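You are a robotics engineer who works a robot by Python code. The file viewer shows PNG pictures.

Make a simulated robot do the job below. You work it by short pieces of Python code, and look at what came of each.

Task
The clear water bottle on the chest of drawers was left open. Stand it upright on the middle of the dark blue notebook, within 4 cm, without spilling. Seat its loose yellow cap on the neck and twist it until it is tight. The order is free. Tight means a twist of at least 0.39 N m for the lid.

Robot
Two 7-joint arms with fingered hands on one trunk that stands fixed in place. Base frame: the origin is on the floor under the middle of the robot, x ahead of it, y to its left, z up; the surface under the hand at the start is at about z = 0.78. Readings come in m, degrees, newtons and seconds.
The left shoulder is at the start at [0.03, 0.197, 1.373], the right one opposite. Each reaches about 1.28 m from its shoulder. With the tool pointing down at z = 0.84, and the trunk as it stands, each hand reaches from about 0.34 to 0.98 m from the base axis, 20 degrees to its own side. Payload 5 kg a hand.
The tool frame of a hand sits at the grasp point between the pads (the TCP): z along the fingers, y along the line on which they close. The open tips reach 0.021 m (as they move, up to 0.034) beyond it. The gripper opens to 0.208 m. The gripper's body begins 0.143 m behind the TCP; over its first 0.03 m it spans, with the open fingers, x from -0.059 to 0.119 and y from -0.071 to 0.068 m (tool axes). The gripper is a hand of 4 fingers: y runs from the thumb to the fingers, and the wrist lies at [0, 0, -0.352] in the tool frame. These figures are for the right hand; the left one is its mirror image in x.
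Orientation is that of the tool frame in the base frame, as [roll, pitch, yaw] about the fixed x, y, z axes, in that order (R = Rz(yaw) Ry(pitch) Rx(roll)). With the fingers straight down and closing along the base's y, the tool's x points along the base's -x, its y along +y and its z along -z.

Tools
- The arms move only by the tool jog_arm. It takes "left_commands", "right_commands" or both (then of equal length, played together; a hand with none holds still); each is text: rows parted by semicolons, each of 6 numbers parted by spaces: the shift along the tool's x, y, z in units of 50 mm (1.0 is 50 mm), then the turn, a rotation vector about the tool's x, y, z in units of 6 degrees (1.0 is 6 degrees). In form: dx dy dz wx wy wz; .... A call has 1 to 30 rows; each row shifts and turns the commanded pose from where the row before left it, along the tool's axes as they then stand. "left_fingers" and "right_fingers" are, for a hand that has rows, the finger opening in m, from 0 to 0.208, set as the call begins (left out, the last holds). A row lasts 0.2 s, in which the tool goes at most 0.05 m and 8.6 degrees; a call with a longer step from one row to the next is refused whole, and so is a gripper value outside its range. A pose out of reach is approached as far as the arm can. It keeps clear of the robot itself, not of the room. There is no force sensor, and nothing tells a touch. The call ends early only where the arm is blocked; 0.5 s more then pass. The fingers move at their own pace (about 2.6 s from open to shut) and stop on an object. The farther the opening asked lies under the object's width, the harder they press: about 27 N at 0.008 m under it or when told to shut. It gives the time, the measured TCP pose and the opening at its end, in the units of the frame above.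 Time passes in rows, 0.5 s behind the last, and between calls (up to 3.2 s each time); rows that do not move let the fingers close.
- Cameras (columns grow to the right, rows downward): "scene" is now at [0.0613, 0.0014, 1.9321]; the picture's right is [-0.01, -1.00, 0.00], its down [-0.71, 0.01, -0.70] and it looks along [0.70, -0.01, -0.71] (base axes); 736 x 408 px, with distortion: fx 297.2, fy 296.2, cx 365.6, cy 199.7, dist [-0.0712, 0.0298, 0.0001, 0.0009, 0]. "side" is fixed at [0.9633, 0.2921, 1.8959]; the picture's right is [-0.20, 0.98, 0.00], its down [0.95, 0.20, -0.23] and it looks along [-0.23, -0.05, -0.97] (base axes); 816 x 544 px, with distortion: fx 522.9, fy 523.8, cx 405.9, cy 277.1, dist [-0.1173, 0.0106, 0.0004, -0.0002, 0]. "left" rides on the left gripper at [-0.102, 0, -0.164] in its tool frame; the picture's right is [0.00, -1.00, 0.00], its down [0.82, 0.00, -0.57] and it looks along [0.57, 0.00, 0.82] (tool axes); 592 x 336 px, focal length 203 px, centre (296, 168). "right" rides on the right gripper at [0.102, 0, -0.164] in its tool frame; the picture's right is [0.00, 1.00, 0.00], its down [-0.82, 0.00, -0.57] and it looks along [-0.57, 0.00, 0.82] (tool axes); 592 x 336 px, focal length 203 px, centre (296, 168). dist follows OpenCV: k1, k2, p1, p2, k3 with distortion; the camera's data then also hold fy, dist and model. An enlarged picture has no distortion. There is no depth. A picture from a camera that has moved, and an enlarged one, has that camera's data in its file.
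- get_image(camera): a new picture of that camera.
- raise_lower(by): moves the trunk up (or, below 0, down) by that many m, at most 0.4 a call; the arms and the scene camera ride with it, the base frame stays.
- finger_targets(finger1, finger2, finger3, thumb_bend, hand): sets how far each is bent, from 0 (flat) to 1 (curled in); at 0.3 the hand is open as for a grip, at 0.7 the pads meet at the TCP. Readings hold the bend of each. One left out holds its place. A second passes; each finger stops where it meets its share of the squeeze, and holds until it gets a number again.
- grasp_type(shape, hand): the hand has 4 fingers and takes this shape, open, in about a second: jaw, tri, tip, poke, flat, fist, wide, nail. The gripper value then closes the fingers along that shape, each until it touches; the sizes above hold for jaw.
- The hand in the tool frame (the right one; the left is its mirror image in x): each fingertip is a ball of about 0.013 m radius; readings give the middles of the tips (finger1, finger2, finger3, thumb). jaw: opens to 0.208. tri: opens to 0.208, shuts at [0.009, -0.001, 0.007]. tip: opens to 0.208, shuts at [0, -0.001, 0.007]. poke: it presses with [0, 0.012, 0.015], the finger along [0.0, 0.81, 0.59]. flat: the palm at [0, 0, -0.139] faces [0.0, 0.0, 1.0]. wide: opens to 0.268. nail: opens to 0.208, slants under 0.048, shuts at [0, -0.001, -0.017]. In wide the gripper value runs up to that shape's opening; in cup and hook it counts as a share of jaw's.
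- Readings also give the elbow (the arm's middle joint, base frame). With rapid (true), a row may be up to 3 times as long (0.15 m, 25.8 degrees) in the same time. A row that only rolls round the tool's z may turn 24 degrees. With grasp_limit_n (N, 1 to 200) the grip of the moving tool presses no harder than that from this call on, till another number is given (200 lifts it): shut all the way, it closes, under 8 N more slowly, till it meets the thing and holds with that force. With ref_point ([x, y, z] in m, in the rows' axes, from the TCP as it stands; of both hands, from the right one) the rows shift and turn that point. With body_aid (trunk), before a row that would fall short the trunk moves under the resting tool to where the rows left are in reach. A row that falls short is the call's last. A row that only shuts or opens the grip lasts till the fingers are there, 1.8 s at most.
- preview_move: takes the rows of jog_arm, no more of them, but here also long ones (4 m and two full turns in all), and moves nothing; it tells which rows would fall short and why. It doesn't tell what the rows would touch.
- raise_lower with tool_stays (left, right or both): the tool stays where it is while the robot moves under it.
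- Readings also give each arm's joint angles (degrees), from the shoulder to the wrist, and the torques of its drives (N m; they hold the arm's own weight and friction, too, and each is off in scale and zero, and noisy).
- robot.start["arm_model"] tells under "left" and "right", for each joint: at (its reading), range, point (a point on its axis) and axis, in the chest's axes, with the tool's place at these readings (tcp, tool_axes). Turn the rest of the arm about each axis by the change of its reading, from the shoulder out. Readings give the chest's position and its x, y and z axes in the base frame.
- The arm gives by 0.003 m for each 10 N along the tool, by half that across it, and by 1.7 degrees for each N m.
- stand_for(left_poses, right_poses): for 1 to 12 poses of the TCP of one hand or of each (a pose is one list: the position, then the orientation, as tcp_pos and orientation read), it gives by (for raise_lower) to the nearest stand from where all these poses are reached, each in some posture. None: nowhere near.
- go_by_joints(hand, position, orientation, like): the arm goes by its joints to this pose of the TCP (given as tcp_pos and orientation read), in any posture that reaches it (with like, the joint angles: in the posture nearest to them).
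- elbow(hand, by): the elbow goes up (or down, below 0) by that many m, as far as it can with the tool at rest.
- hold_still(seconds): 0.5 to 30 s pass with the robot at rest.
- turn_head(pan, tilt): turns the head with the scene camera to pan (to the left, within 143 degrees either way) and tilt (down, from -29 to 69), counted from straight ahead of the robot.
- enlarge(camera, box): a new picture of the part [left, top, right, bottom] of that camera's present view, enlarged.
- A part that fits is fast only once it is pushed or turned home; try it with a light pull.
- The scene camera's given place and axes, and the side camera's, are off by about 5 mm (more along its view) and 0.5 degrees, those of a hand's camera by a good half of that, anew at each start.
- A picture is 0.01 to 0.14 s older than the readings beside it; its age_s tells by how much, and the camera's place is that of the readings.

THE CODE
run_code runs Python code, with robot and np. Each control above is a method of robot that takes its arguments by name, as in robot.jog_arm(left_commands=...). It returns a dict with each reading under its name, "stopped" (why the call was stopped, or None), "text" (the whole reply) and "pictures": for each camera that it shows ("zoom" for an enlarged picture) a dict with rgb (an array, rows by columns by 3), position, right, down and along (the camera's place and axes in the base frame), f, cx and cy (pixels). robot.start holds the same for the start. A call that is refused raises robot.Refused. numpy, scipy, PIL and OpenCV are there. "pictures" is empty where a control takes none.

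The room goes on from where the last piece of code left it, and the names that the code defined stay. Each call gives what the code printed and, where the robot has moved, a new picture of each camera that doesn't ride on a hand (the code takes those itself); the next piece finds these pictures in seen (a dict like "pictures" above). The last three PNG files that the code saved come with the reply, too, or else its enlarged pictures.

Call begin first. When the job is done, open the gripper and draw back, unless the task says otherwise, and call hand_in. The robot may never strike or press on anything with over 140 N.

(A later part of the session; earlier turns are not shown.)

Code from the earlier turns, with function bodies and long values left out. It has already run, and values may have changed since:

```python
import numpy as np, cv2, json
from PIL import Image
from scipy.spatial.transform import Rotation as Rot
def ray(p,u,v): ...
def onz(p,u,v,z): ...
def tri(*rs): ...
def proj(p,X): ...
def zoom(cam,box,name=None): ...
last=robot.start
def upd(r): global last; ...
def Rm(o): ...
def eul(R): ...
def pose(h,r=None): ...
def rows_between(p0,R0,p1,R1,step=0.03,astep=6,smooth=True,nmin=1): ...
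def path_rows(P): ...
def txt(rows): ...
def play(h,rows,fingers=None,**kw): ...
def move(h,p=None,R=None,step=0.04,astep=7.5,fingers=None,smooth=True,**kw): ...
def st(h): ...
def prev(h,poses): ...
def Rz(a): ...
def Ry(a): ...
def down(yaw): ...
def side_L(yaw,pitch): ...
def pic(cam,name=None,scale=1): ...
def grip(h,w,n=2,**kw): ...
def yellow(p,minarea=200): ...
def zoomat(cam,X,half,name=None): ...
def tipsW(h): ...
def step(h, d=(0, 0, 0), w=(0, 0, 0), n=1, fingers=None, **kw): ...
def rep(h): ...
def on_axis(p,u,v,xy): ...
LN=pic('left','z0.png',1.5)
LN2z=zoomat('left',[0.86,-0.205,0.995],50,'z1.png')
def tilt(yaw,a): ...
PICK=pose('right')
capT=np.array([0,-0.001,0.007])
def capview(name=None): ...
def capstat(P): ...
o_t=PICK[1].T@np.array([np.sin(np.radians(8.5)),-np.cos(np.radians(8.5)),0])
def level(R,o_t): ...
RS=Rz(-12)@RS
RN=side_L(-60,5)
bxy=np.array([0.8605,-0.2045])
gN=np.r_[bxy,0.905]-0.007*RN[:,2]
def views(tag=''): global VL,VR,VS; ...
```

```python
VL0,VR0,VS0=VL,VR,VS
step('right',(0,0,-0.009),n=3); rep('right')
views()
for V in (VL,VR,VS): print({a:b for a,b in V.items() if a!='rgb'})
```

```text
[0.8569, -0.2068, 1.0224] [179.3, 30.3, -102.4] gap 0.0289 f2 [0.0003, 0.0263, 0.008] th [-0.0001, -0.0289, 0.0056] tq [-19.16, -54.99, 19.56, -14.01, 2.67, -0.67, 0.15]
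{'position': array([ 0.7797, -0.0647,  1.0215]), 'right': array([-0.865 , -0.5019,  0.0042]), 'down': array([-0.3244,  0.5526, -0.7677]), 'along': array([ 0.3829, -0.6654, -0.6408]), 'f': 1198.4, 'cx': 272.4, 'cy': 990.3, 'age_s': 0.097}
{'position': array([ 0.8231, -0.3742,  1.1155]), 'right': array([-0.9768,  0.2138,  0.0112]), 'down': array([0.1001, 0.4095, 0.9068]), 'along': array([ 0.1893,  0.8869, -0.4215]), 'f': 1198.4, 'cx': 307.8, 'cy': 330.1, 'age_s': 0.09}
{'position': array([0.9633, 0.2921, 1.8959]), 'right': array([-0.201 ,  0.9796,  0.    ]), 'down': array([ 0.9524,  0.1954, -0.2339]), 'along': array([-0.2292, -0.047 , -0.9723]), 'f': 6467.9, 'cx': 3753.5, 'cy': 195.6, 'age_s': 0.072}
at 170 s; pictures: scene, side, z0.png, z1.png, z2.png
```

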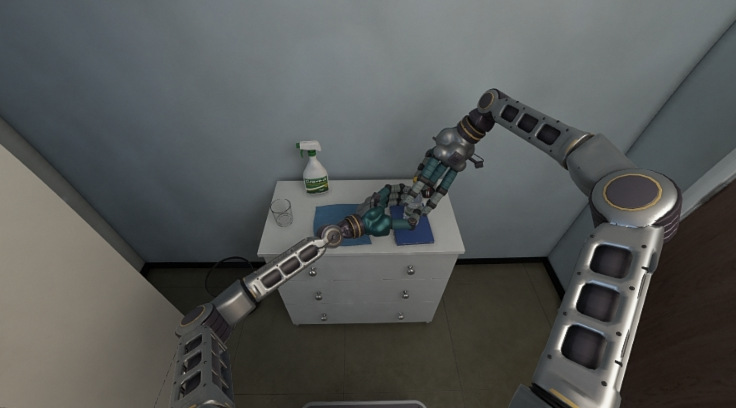

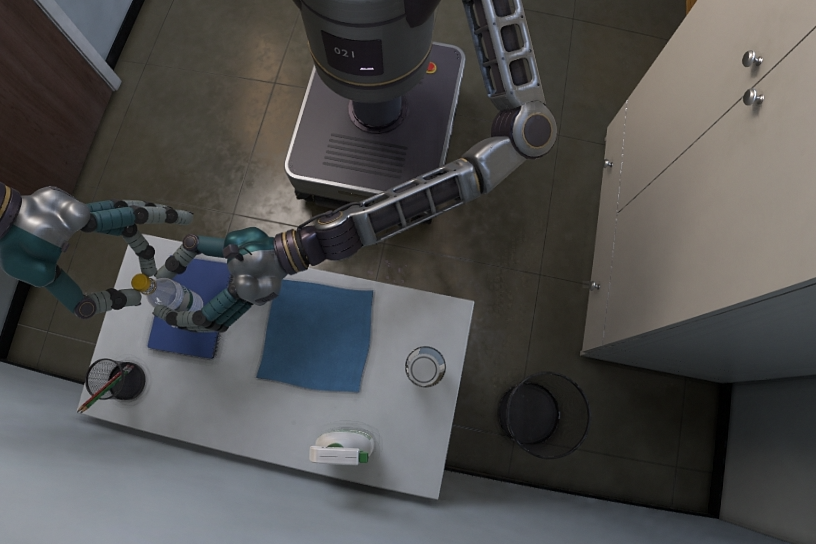

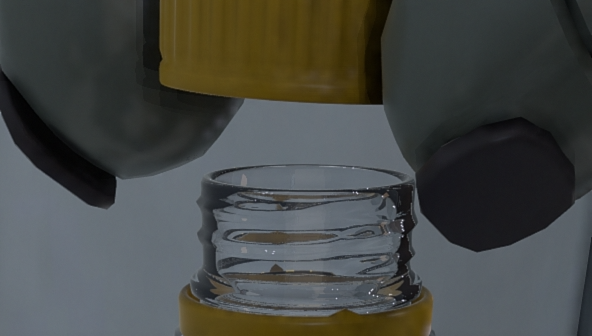

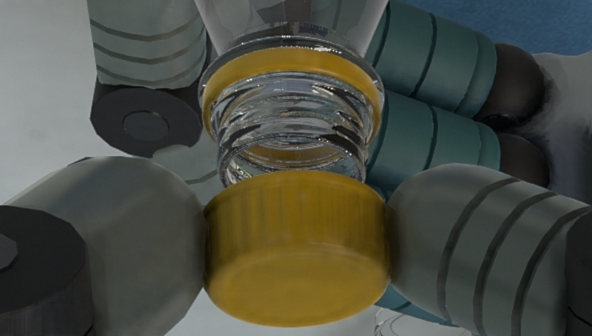

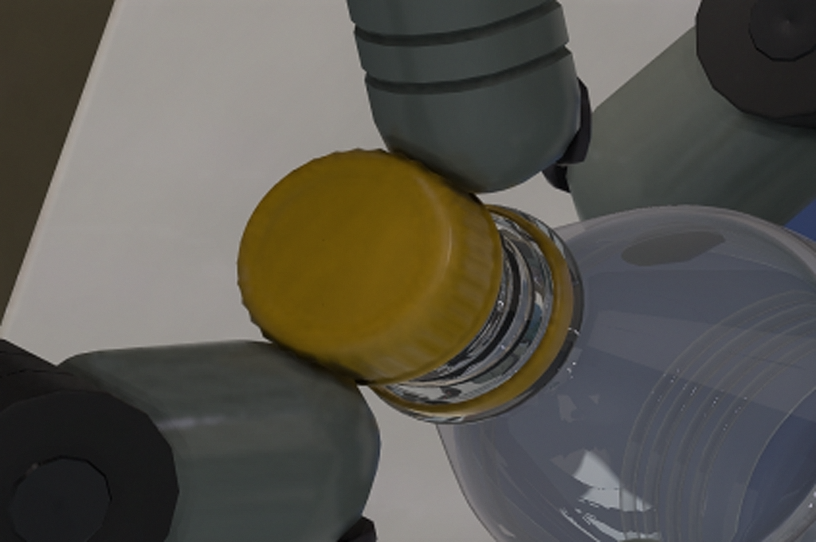

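```python
from scipy.optimize import least_squares
def circle(c,n,r,N=180):
    n=np.array(n,float)/np.linalg.norm(n); a=np.cross(n,[0,1,0]);a/=np.linalg.norm(a);b_=np.cross(n,a)
    t=np.linspace(0,2*np.pi,N); return np.array(c)+r*(np.outer(np.cos(t),a)+np.outer(np.sin(t),b_))
def projN(p,X):
    X=X-p['position']; z=X@p['along']; return np.c_[p['cx']+p['f']*(X@p['right'])/z,p['cy']+p['f']*(X@p['down'])/z]
neck=np.array([0.8605,-0.2050,1.0045])
print('L',on_axis(VL,308.5,178,neck[:2]),on_axis(VL,307,297,neck[:2]),on_axis(VL,300,92,neck[:2]))
print(tri(ray(VL,308.5,178),ray(VR0,295.5,139)))
def overlay(V,circs,off=(0,0),name='z0.png',s=2):
    im=cv2.resize(V['rgb'],None,fx=s,fy=s,interpolation=cv2.INTER_CUBIC); im=np.clip(im.astype(float)*1.4,0,255).astype(np.uint8)
    for X,col in circs:
        q=((projN(V,X)+off+0.5)*s-0.5)
        for a in q[::2]: cv2.circle(im,(int(round(a[0])),int(round(a[1]))),1,col,-1)
    Image.fromarray(im).save(name)
def hull_res(V,circs,pts,off):
    q=np.vstack([projN(V,X) for X in circs])+off
    h=cv2.convexHull(q.astype(np.float32))
    return [cv2.pointPolygonTest(h,(float(u),float(v)),True) for u,v in pts]
up=[0,0,1]
def neckC(c): return [circle(c,up,0.0119),circle(c-[0,0,0.0140],up,0.0150),circle(c-[0,0,0.0182],up,0.0150),circle(c-[0,0,0.0190],up,0.0160)]
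offL=np.array([308.5,178])-projN(VL,neck[None])[0]
offR=np.array([292,175])-projN(VR,neck[None])[0]
ptsS=[(470,202),(520,213),(560,240),(582,290),(578,340),(550,385),(500,415),(440,423),(390,407)]
offS=least_squares(lambda o:hull_res(VS,neckC(neck)[1:],ptsS,o),[0,0],diff_step=None,x_scale=10,jac=lambda o:np.array([(np.array(hull_res(VS,neckC(neck)[1:],ptsS,o+e))-np.array(hull_res(VS,neckC(neck)[1:],ptsS,o-e))) for e in np.eye(2)*0.5]).T).x
print(offL,offR,offS)
def capC(x):
    c=x[:3]; n=np.array([x[3],x[4],1.]); n/=np.linalg.norm(n)
    return [circle(c,n,0.0151),circle(c+n*0.0112,n,0.0150),circle(c+n*0.0124,n,0.0144),circle(c+n*0.013,n,0.0132)]
pL=[(159,75),(160,40),(160,10),(172,88),(200,94),(250,99),(300,102),(350,103),(380,103)]
pR=[(215,198),(240,181),(270,172),(300,170),(335,173),(362,184),(382,198),(222,305),(250,320),(290,327),(330,322),(365,307),(205,270),(390,270)]
pS=[(237,270),(246,222),(280,177),(330,153),(380,149),(260,325),(300,353),(380,384),(420,377),(460,348),(490,305),(503,255),(492,213)]
def res(x): return np.r_[np.array(hull_res(VL,capC(x),pL,offL))/9,np.array(hull_res(VR,capC(x),pR,offR))/6,np.array(hull_res(VS,capC(x),pS,offS))/7]
def jac(f,h): return lambda x:np.array([(f(x+e)-f(x-e))/(2*e.sum()) for e in np.diag(h)]).T
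sol=least_squares(res,np.r_[neck+[0,0,0.008],0,0],jac=jac(res,[1e-4]*3+[5e-3]*2),x_scale=[1e-3]*3+[0.05]*2)
x=sol.x; print('cap rim - neck top',x[:3]-neck,'tilt',np.degrees(x[3:]),np.abs(sol.fun).max())
for V,o,nm in ((VL,offL,'z0.png'),(VR,offR,'z1.png'),(VS,offS,'z2.png')):
    overlay(V,[(X,(255,0,0)) for X in neckC(neck)]+[(X,(0,255,255)) for X in capC(x)[:2]],o,nm,2 if V is not VS else 1.5)
```

```text
L (np.float64(1.005304420332302), np.float64(0.003605823122205896)) (np.float64(0.993563793222171), np.float64(0.003704612001291489)) (np.float64(1.013037857830936), np.float64(0.002503825118572589))
(array([ 0.8581, -0.2044,  1.0071]), [0.0024, 0.0024])
[32.0828 -8.3548] [-6.3943  7.2313] [-47.1304  -4.465 ]
cap rim - neck top [-0.0003  0.0019  0.0079] tilt [-1.6838 -1.3028] 0.8288771237340508
at 170 s; pictures: z0.png, z1.png, z2.png
```

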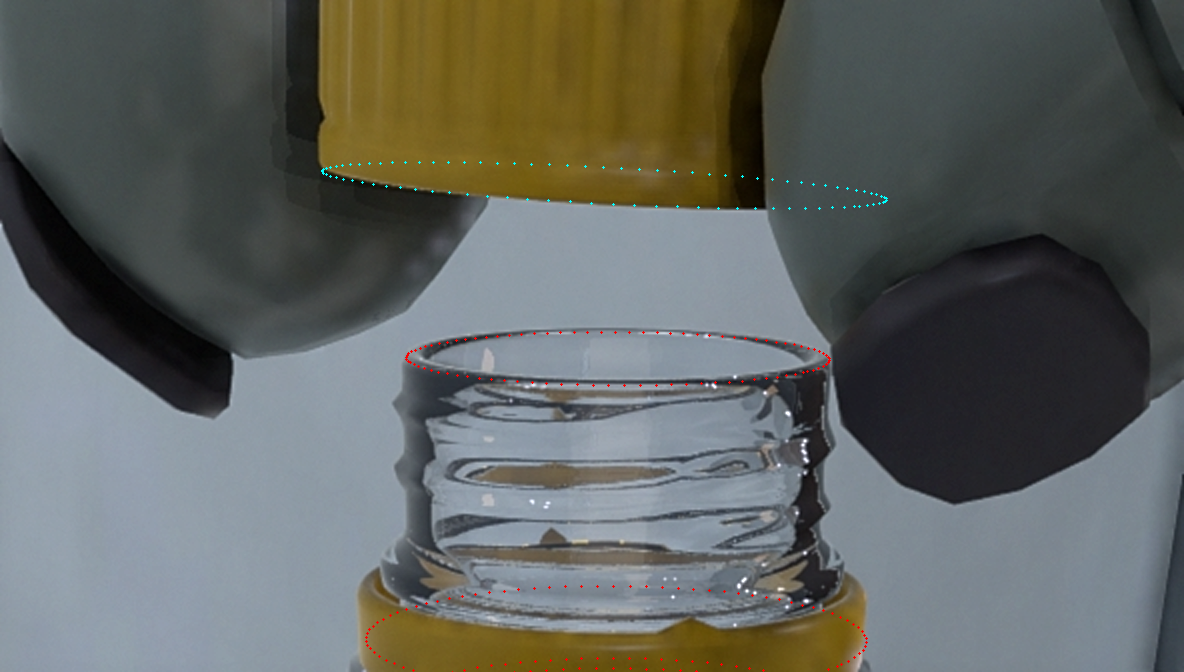

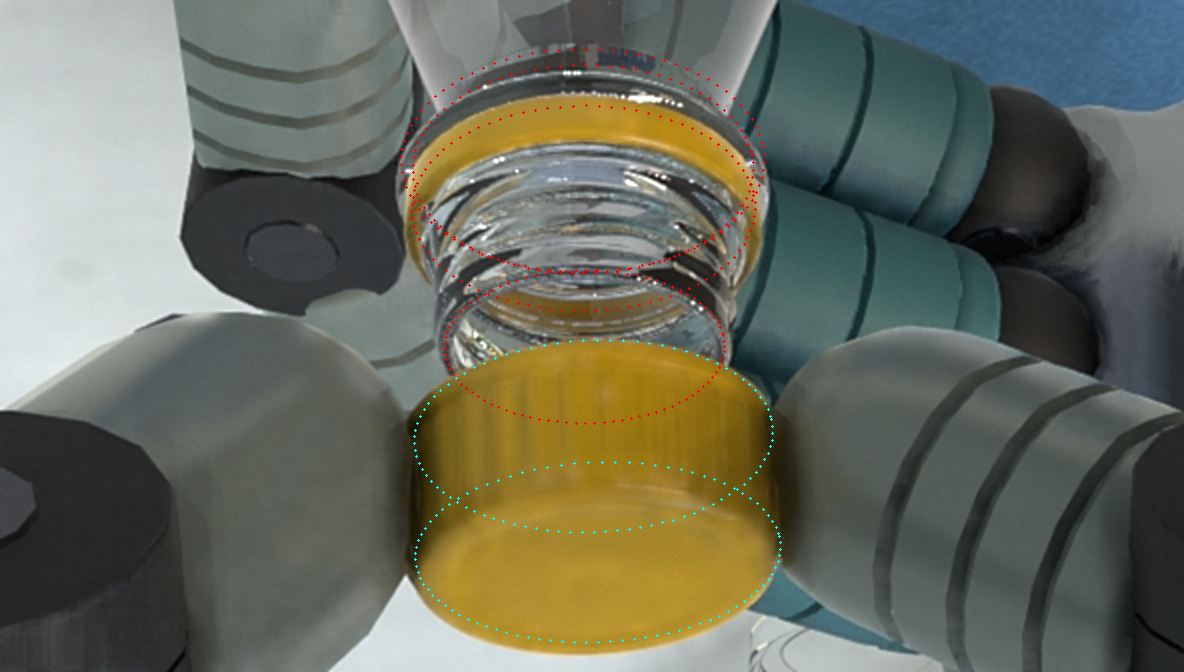

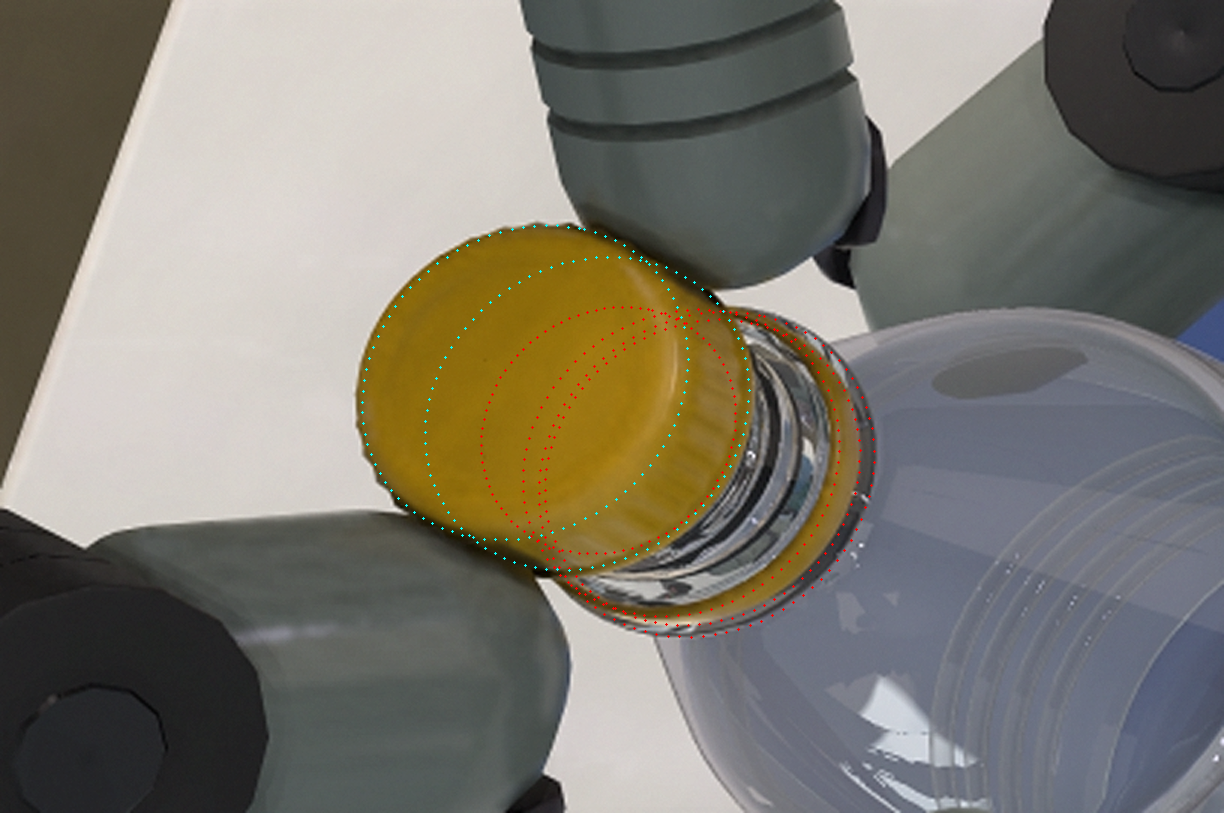

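```python
step('right',(0.0006,-0.0012,-0.005),(-1.3,1.7,0),n=3); rep('right')
views()
```

```text
[0.8582, -0.2076, 1.0187] [177.8, 28.4, -103.0] gap 0.0289 f2 [0.0003, 0.0263, 0.008] th [-0.0001, -0.0289, 0.0056] tq [-19.7, -54.67, 18.35, -13.77, 2.41, -0.61, 0.14]
at 171 s; pictures: scene, side, z0.png, z1.png, z2.png
```

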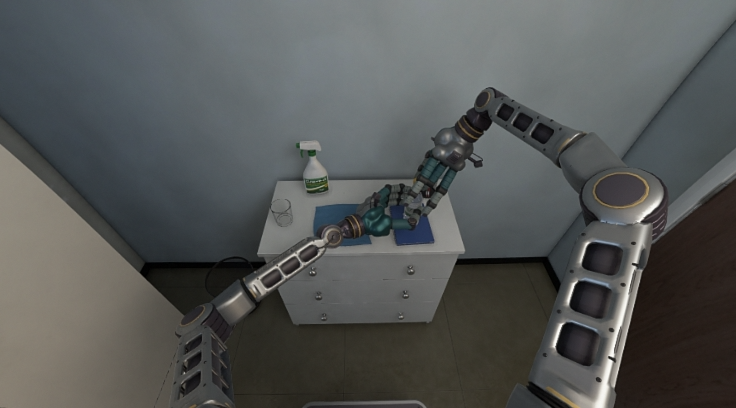

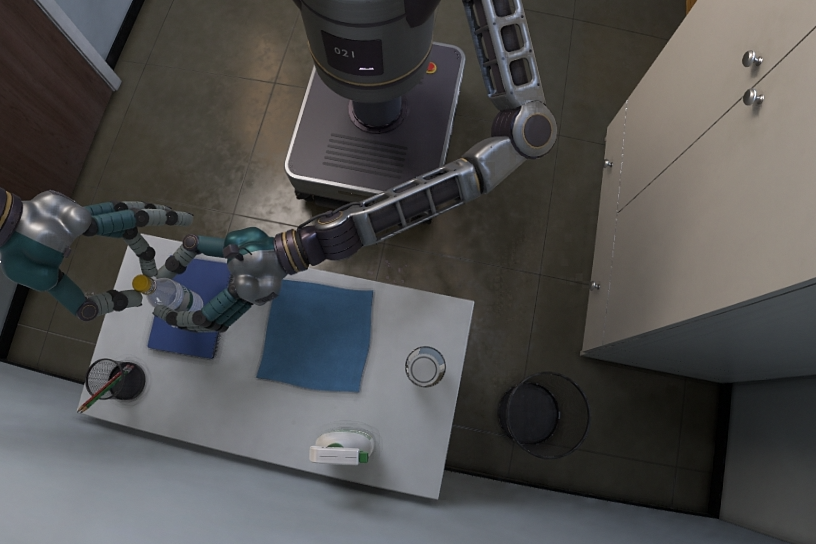

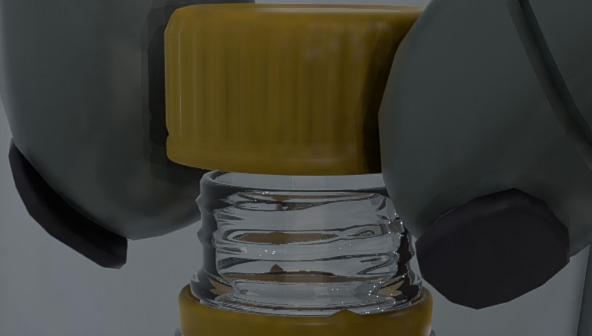

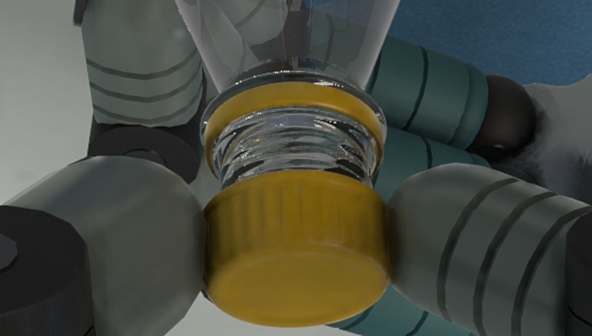

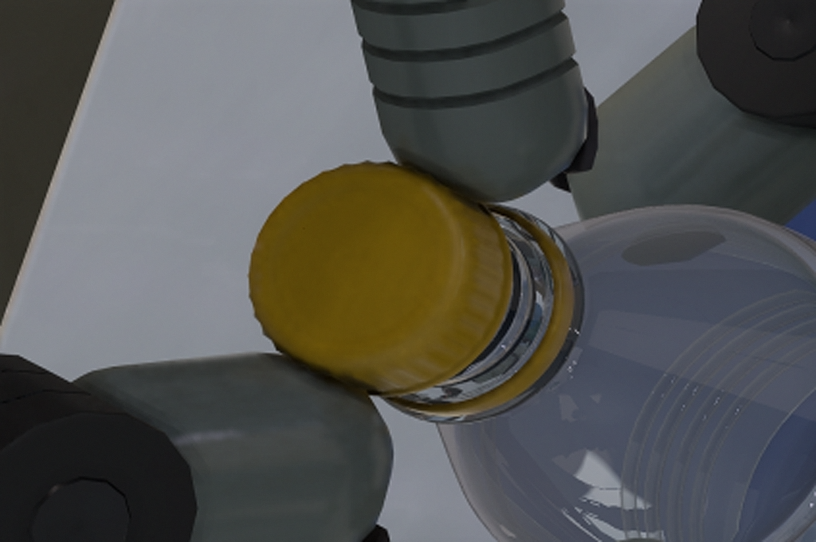

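```python
def capedge():
    V=zoom('left',[250,0,350,57]); hsv=cv2.cvtColor(cv2.GaussianBlur(V['rgb'],(3,3),0),cv2.COLOR_RGB2HSV)
    m=((hsv[...,0]>=14)&(hsv[...,0]<=32)&(hsv[...,1]>150)&(hsv[...,2]>25))
    col=m[:,270:330].mean(1)>0.8
    top=int(np.argmax(col)); bot=top+int(np.argmin(col[top:]))
    row=m[top+50:top+70].mean(0)>0.6
    return dict(top=top,bot=bot,left=int(np.argmax(row)),right=int(len(row)-np.argmax(row[::-1]))),V
print(capedge()[0])
step('right',(-0.0002,-0.0003,-0.002)); rep('right'); print(capedge()[0])
for i in range(3):
    step('right',(0,0,-0.0015)); rep('right'); print(capedge()[0],last['left_joint torques'])
views()
```

```text
{'top': 14, 'bot': 158, 'left': 167, 'right': 378}
[0.8575, -0.2084, 1.0159] [177.9, 28.3, -103.1] gap 0.0289 f2 [0.0003, 0.0263, 0.008] th [-0.0001, -0.0289, 0.0056] tq [-20.3, -54.46, 18.65, -13.96, 2.48, -0.6, 0.15]
{'top': 35, 'bot': 67, 'left': 174, 'right': 384}
[0.8582, -0.2079, 1.0155] [177.9, 28.2, -103.1] gap 0.0289 f2 [0.0003, 0.0263, 0.008] th [-0.0001, -0.0289, 0.0056] tq [-18.78, -54.41, 18.2, -14.31, 2.45, -0.4, 0.02]
{'top': 49, 'bot': 190, 'left': 177, 'right': 390} [-13.61, -30.32, 24.2, 11.98, 0.97, 3.36, 0.04]
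[0.8578, -0.2069, 1.0119] [177.9, 28.2, -103.1] gap 0.0289 f2 [0.0003, 0.0263, 0.008] th [-0.0001, -0.0289, 0.0056] tq [-19.96, -55.0, 19.14, -13.81, 2.6, -0.56, 0.11]
{'top': 78, 'bot': 208, 'left': 174, 'right': 377} [-13.17, -30.54, 24.92, 11.96, 0.8, 3.4, -0.06]
[0.8573, -0.2079, 1.0111] [177.9, 28.2, -103.1] gap 0.0289 f2 [0.0003, 0.0263, 0.008] th [-0.0001, -0.0289, 0.0056] tq [-19.85, -54.82, 19.06, -14.08, 2.51, -0.5, 0.05]
{'top': 93, 'bot': 221, 'left': 174, 'right': 380} [-13.56, -30.35, 24.0, 12.0, 0.91, 3.42, -0.06]
at 173 s; pictures: scene, side, z0.png, z1.png, z2.png
```

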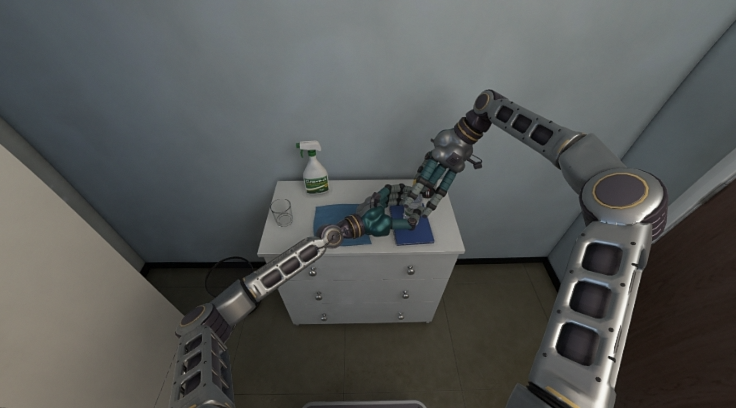

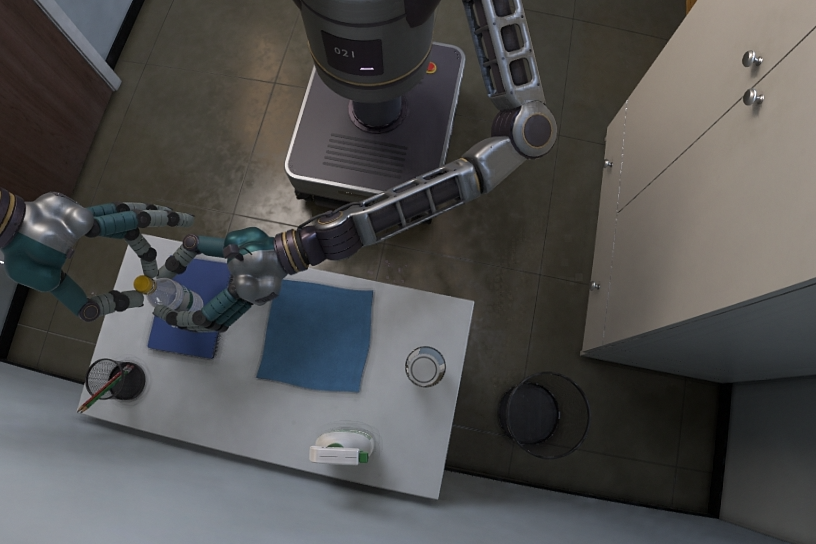

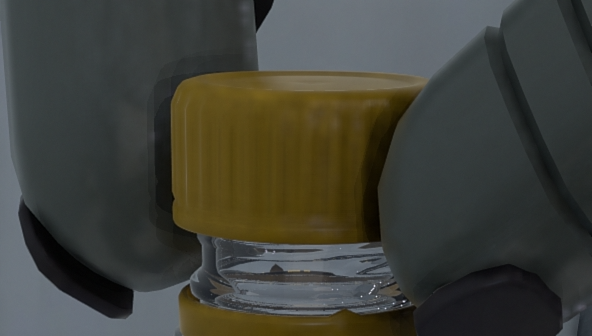

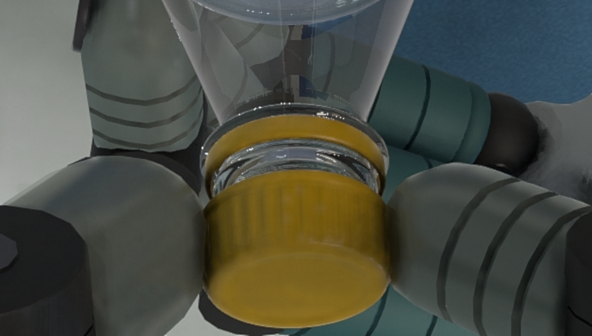

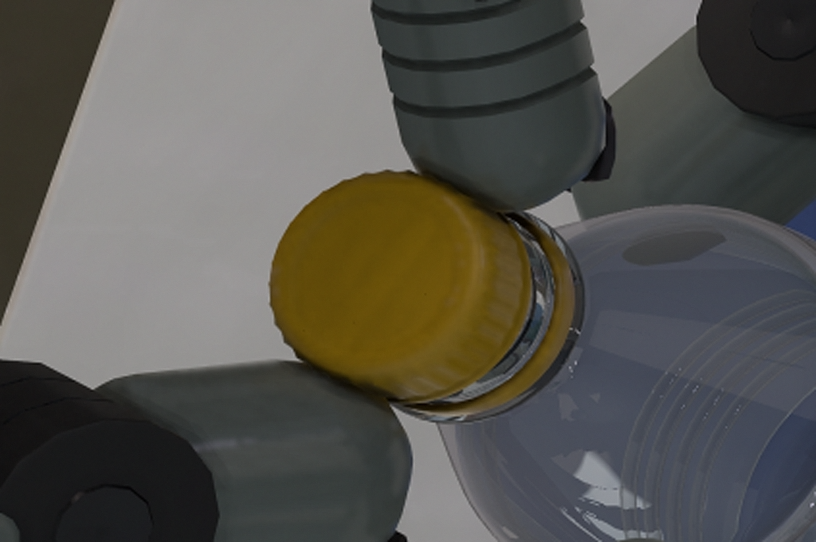

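```python
for i in range(6):
    step('right',(0,0,-0.001)); rep('right'); print(capedge()[0])
    tq=last['right_joint torques']
    if tq[1]>-52.5 or tq[3]>-12.7: break
views()
```

```text
[0.8569, -0.2086, 1.0114] [177.9, 28.2, -103.1] gap 0.0289 f2 [0.0003, 0.0263, 0.008] th [-0.0001, -0.0289, 0.0056] tq [-18.92, -54.78, 18.84, -13.35, 2.44, -0.47, 0.08]
{'top': 100, 'bot': 236, 'left': 174, 'right': 378}
[0.8572, -0.2072, 1.0107] [177.9, 28.2, -103.1] gap 0.0289 f2 [0.0003, 0.0263, 0.008] th [-0.0001, -0.0289, 0.0056] tq [-19.37, -55.88, 18.57, -13.11, 2.52, -0.1, 0.07]
{'top': 117, 'bot': 251, 'left': 174, 'right': 382}
[0.8575, -0.2076, 1.0103] [177.9, 28.3, -103.1] gap 0.0289 f2 [0.0003, 0.0263, 0.008] th [-0.0001, -0.0289, 0.0056] tq [-18.21, -53.85, 17.49, -13.5, 2.1, -0.2, 0.1]
{'top': 116, 'bot': 250, 'left': 173, 'right': 378}
[0.8571, -0.2075, 1.0085] [177.9, 28.3, -103.1] gap 0.0291 f2 [0.0003, 0.0263, 0.008] th [-0.0001, -0.0289, 0.0056] tq [-17.98, -52.98, 16.51, -13.51, 1.67, -0.3, 0.12]
{'top': 116, 'bot': 250, 'left': 173, 'right': 379}
[0.8573, -0.2072, 1.008] [177.9, 28.3, -103.1] gap 0.0281 f2 [0.0003, 0.0248, 0.0081] th [-0.0001, -0.0289, 0.0056] tq [-18.14, -51.71, 15.99, -13.45, 1.68, -0.19, 0.06]
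{'top': 117, 'bot': 250, 'left': 172, 'right': 375}
at 176 s; pictures: scene, side, z0.png, z1.png, z2.png
```

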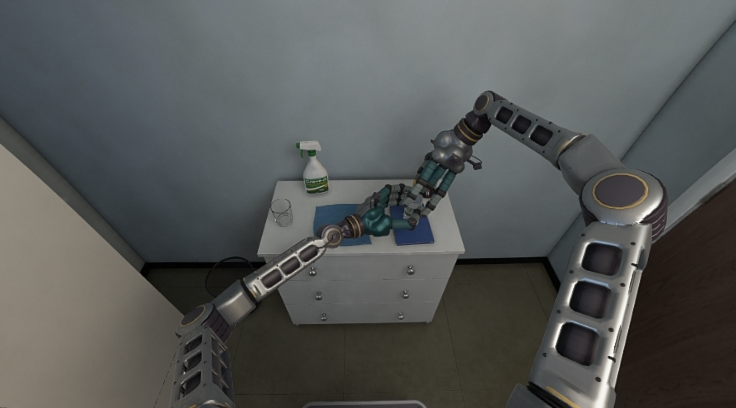

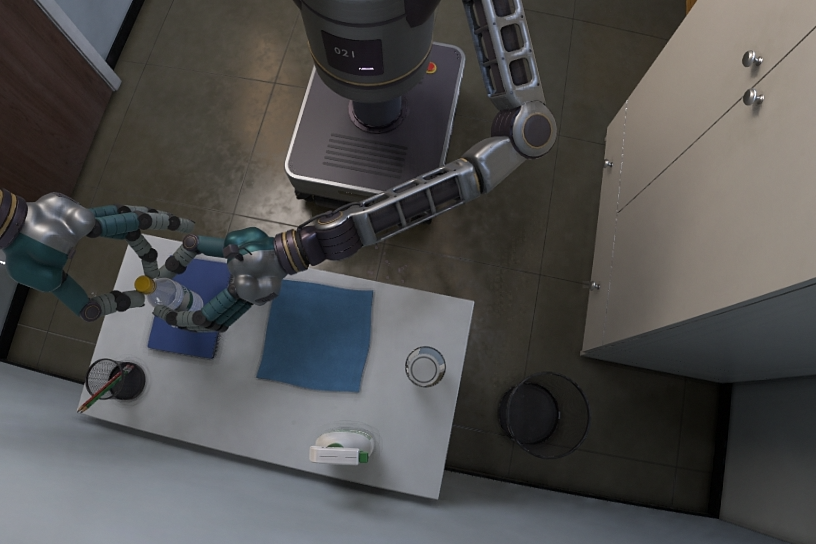

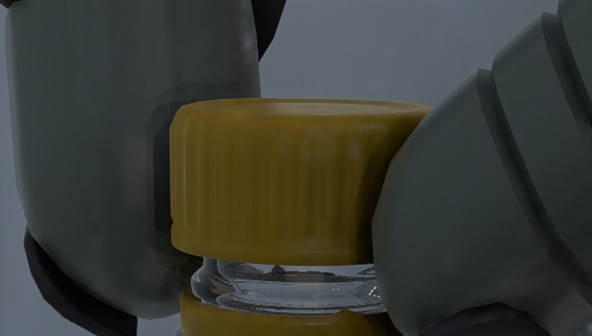

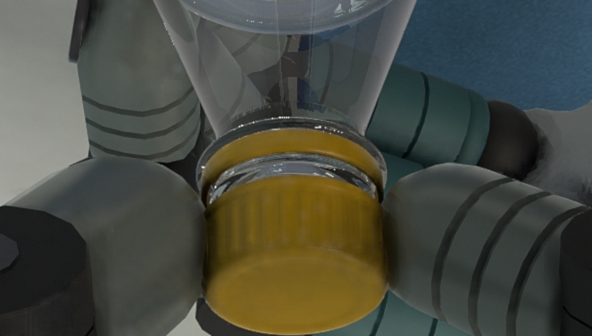

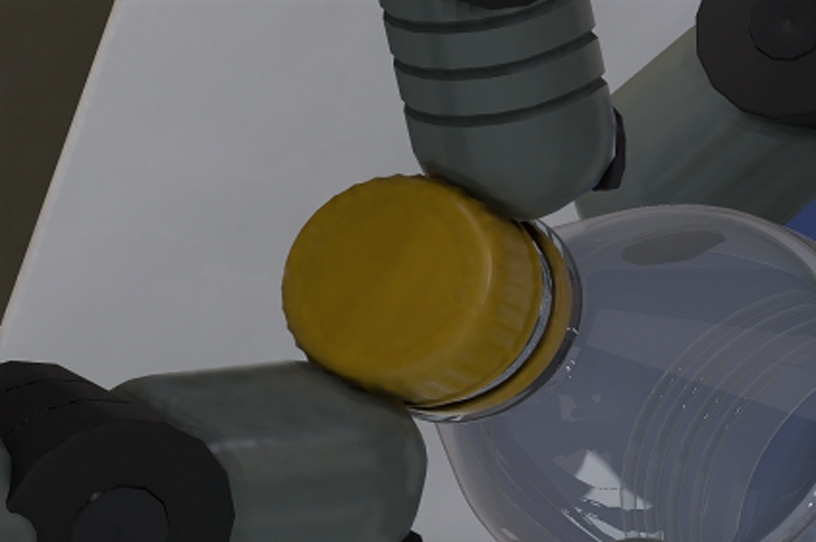

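```python
step('right',(0,0,0.002)); rep('right')
grip('right',0.06,3,grasp_limit_n=10)
print(capedge()[0])
move('right',[0.858,-0.207,1.09],RS,step=0.025)
e,Vfree=capedge(); print(e); Image.fromarray(Vfree['rgb']).save('z0.png')
cx=np.array([0.8585,-0.2045])
move('right',np.r_[cx,1.09],down(40))
move('right',np.r_[cx,1.09],down(-15),astep=8.5)
def roll(h,deg,rate=15,dz=0,**kw):
    # deg>0: clockwise seen from above (about the tool's +z)
    n=max(1,int(np.ceil(abs(deg)/rate)))
    return play(h,[np.array([0,0,dz/0.05/n,0,0,deg/6/n])]*n,**kw)
move('right',np.r_[cx,1.03],down(-15),step=0.02)
Ka=capview('z1.png'); print(capstat(Ka))
zoomat('scene',[0.82,-0.15,1.0],50,'z2.png'); print(tipsW('right'))
```

```text
[0.8574, -0.207, 1.0084] [177.9, 28.4, -103.0] gap 0.0281 f2 [0.0003, 0.0248, 0.0081] th [-0.0001, -0.0289, 0.0056] tq [-19.23, -53.57, 17.79, -13.1, 2.03, -0.43, 0.1]
right gap 0.0592 bend [0.0, 0.59, 0.0, 0.59] tips [[0.0374, 0.1642, -0.0196], [0.0001, 0.0415, 0.0076], [-0.0374, 0.1631, -0.0194], [-0.0004, -0.0451, 0.0063]]
{'top': 116, 'bot': 251, 'left': 171, 'right': 444}
right [0.8583, -0.209, 1.092] [179.1, 30.1, -102.6] gap 0.0592 q [28.2, 48.8, 46.2, 59.4, -24.5, 76.4, -159.8] elb [0.3811, -0.4416, 1.396] t 180.0
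{'top': 116, 'bot': 264, 'left': 178, 'right': 446}
right [0.8578, -0.2043, 1.0886] [-179.8, -0.2, -139.5] gap 0.0592 q [5.0, 50.0, 26.6, 51.2, -39.8, 88.1, -113.3] elb [0.4219, -0.3059, 1.43] t 182.5
right [0.8582, -0.2041, 1.0898] [-179.8, 0.0, 164.6] gap 0.0592 q [1.1, 48.7, 17.0, 51.1, -32.6, 86.1, -60.3] elb [0.4172, -0.2915, 1.4419] t 184.8
right [0.8575, -0.2049, 1.0297] [179.6, -0.2, 164.7] gap 0.0592 q [3.2, 49.6, 16.5, 56.8, -32.6, 79.6, -59.4] elb [0.422, -0.3, 1.4325] t 187.0
([217, 29, 160, 184, 23358], [296.6, 122.5])
[[ 0.8648 -0.0368  1.0506]
 [ 0.8683 -0.1648  1.0224]
 [ 0.9363 -0.0566  1.0505]
 [ 0.846  -0.2485  1.0231]]
at 187 s; pictures: scene, side, z0.png, z1.png, z2.png
```

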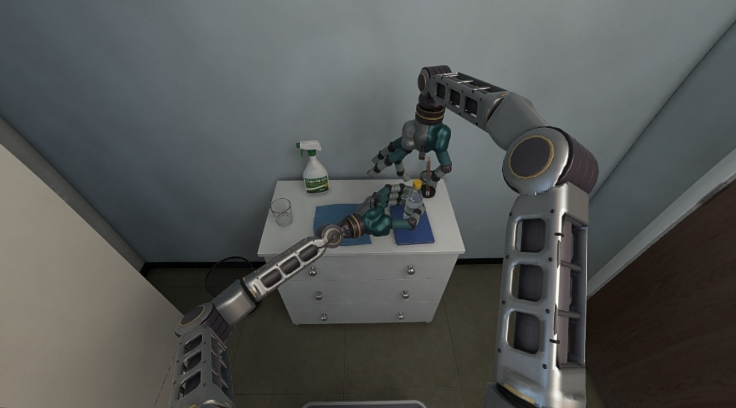

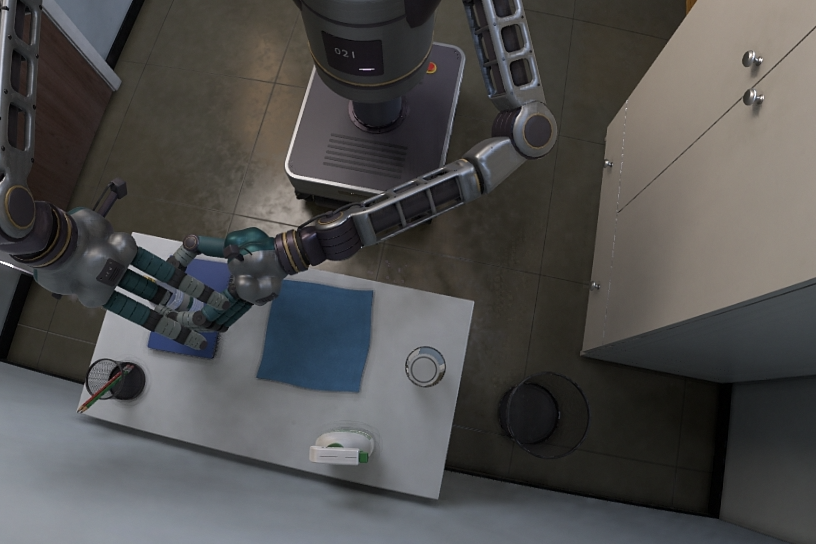

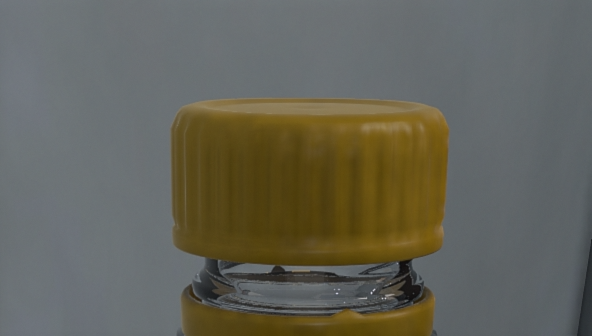

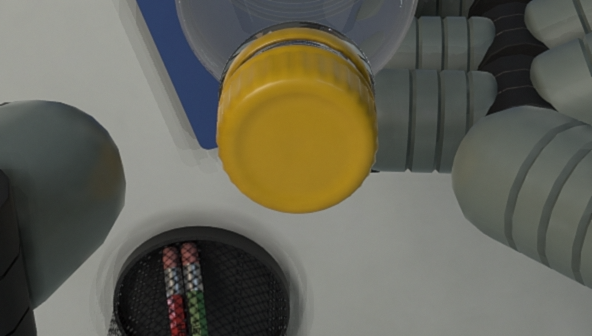

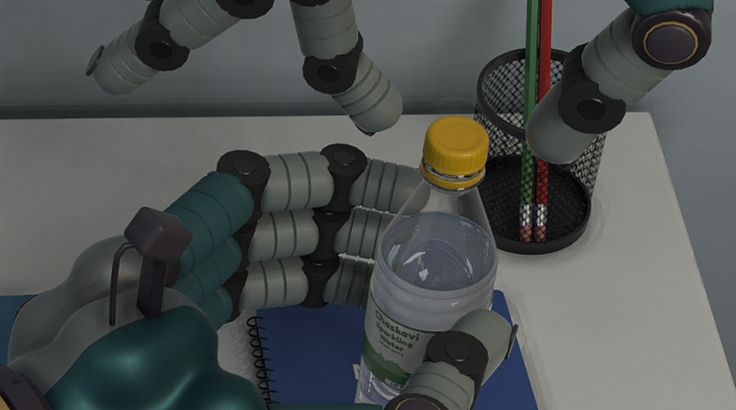

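```python
def capuv():
    K=capview(); y=yellow(K)[0]; m=y[2]
    vs,us=np.nonzero(m); bot=vs.max()
    band=m[bot-75:bot-55]; uu=np.nonzero(band.mean(0)>0.5)[0]
    return (uu.min()+uu.max())/2, int(bot), int(uu.max()-uu.min())
log=[]
for i in range(5):
    c=capuv(); print(c,last['right_tcp_pos'],last['right_orientation'],last['right_joint angles'][6],last['right_joint torques'][6]); log.append((pose('right'),c))
    if i<4: roll('right',54,rate=18)
capview('z0.png');
```

```text
(np.float64(297.0), 212, 156) [0.8575, -0.2049, 1.0297] [179.6, -0.2, 164.7] -59.4 -0.1
(np.float64(287.5), 206, 157) [0.8582, -0.2054, 1.0292] [179.8, -0.6, 110.6] -8.1 -0.03
(np.float64(282.5), 205, 157) [0.8573, -0.205, 1.0306] [-179.7, -0.3, 56.3] 42.0 -0.06
(np.float64(286.0), 215, 156) [0.8599, -0.2047, 1.0298] [-179.5, -0.1, 2.8] 92.0 -0.15
(np.float64(290.5), 213, 157) [0.8598, -0.205, 1.0295] [-179.9, 0.3, -51.4] 141.6 -0.02
at 191 s; pictures: scene, side, z0.png
```

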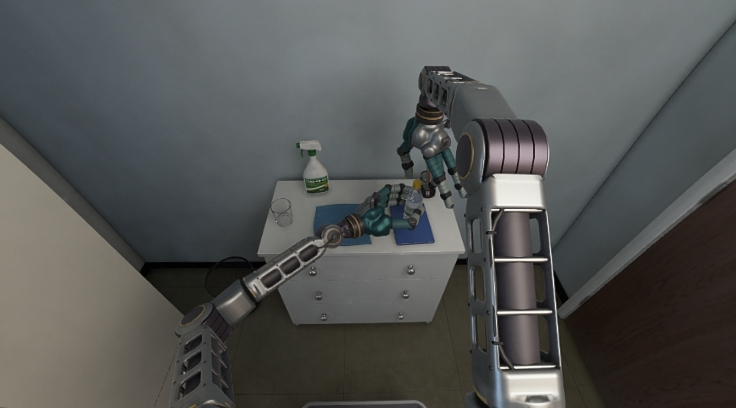

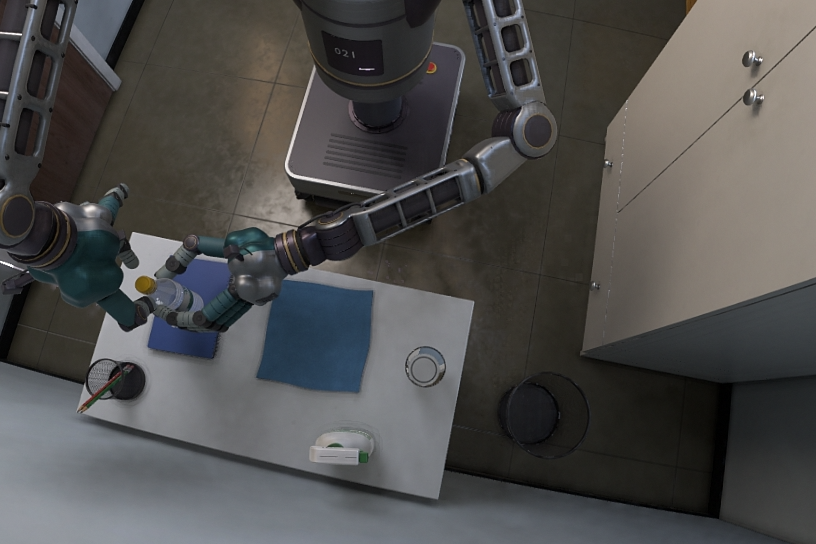

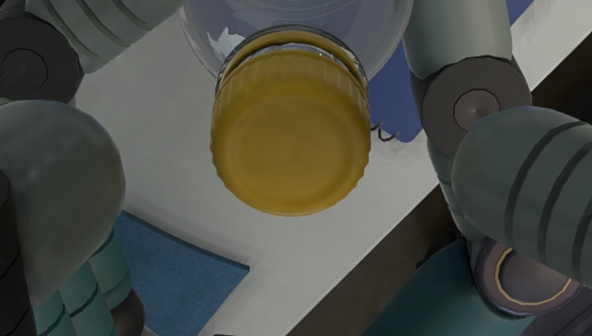

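```python
roll('right',-216,rate=22)
step('right',(-0.0008,0.001,-0.0185),n=3,fingers=0.045); rep('right')
K=capview('z0.png'); print(capuv())
e,V=capedge(); print(e)
zoom('left',[230,0,370,80],'z1.png')
zoomat('scene',[0.82,-0.15,1.0],50,'z2.png'); print(tipsW('right'))
```

```text
[0.8584, -0.2048, 1.0115] [180.0, -0.2, 165.0] gap 0.0459 f2 [0.0004, 0.0313, 0.0064] th [-0.0001, -0.0374, 0.005] tq [-21.06, -55.88, 11.09, -19.37, 0.53, -0.16, -0.05]
(np.float64(295.0), 270, 168)
{'top': 116, 'bot': 264, 'left': 212, 'right': 455}
[[ 0.8645 -0.0392  1.029 ]
 [ 0.8661 -0.1745  1.0051]
 [ 0.9354 -0.0597  1.0272]
 [ 0.8488 -0.2409  1.0065]]
at 195 s; pictures: scene, side, z0.png, z1.png, z2.png
```

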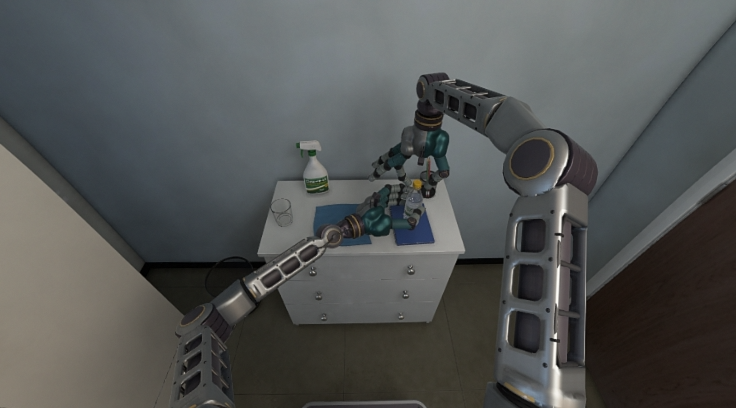

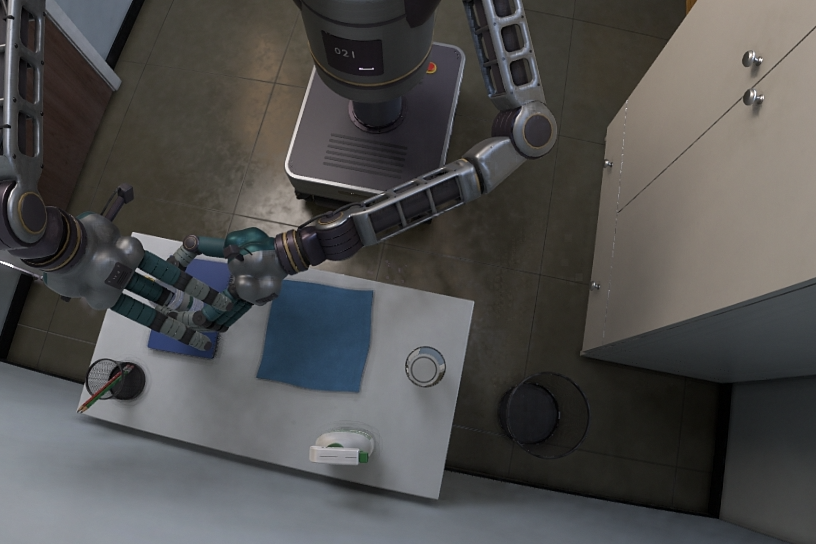

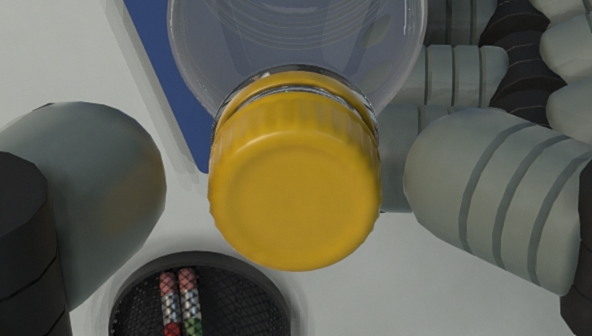

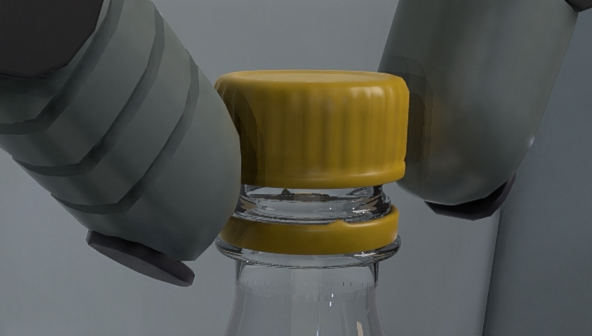

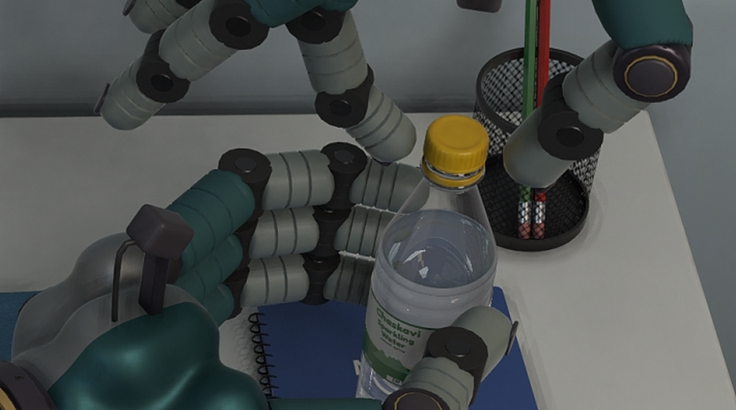

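```python
LAB0=zoom('left',[240,140,360,220])
grip('right',0.018,4,grasp_limit_n=14); rep('right')
def tstat(): 
    print('yaw',round((last['right_orientation'][2]-180)%360-360,1),'q7',last['right_joint angles'][6],'tq7',last['right_joint torques'][6],'pos',last['right_tcp_pos'],'gap',last['right_finger_gap'],'tq2',last['right_joint torques'][1],'| L',last['left_finger_gap'],last['left_joint torques'][4:],capedge()[0])
tstat()
for i in range(3):
    roll('right',36,rate=9,dz=0.0003); tstat()
capview('z0.png'); zoom('left',[230,0,370,80],'z1.png'); pic('left','z2.png',1.5);
```

```text
right gap 0.0297 bend [0.22, 0.66, 0.22, 0.64] tips [[0.037, 0.1296, 0.0039], [0.0, 0.0254, 0.0073], [-0.0371, 0.1299, 0.0035], [-0.0006, -0.0288, 0.0046]]
[0.8585, -0.2045, 1.011] [179.9, -0.2, 164.9] gap 0.0297 f2 [0.0, 0.0254, 0.0073] th [-0.0006, -0.0288, 0.0046] tq [-20.11, -57.1, 10.29, -20.26, 0.17, 0.12, -0.01]
yaw -15.1 q7 -58.6 tq7 -0.01 pos [0.8585, -0.2045, 1.011] gap 0.0297 tq2 -57.1 | L 0.054 [0.84, 3.63, 0.11] {'top': 115, 'bot': 221, 'left': 266, 'right': 457}
yaw -51.2 q7 -24.9 tq7 -0.18 pos [0.8592, -0.2042, 1.0092] gap 0.0296 tq2 -56.11 | L 0.0541 [0.99, 3.7, -0.09] {'top': 120, 'bot': 268, 'left': 200, 'right': 450}
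yaw -86.9 q7 9.0 tq7 0.07 pos [0.8593, -0.204, 1.0088] gap 0.0295 tq2 -56.59 | L 0.0541 [0.97, 3.74, -0.12] {'top': 127, 'bot': 259, 'left': 177, 'right': 396}
yaw -123.0 q7 42.2 tq7 -0.05 pos [0.8593, -0.2037, 1.009] gap 0.0295 tq2 -57.63 | L 0.0541 [0.91, 3.62, -0.04] {'top': 0, 'bot': 0, 'left': 0, 'right': 592}
at 200 s; pictures: scene, side, z0.png, z1.png, z2.png
```

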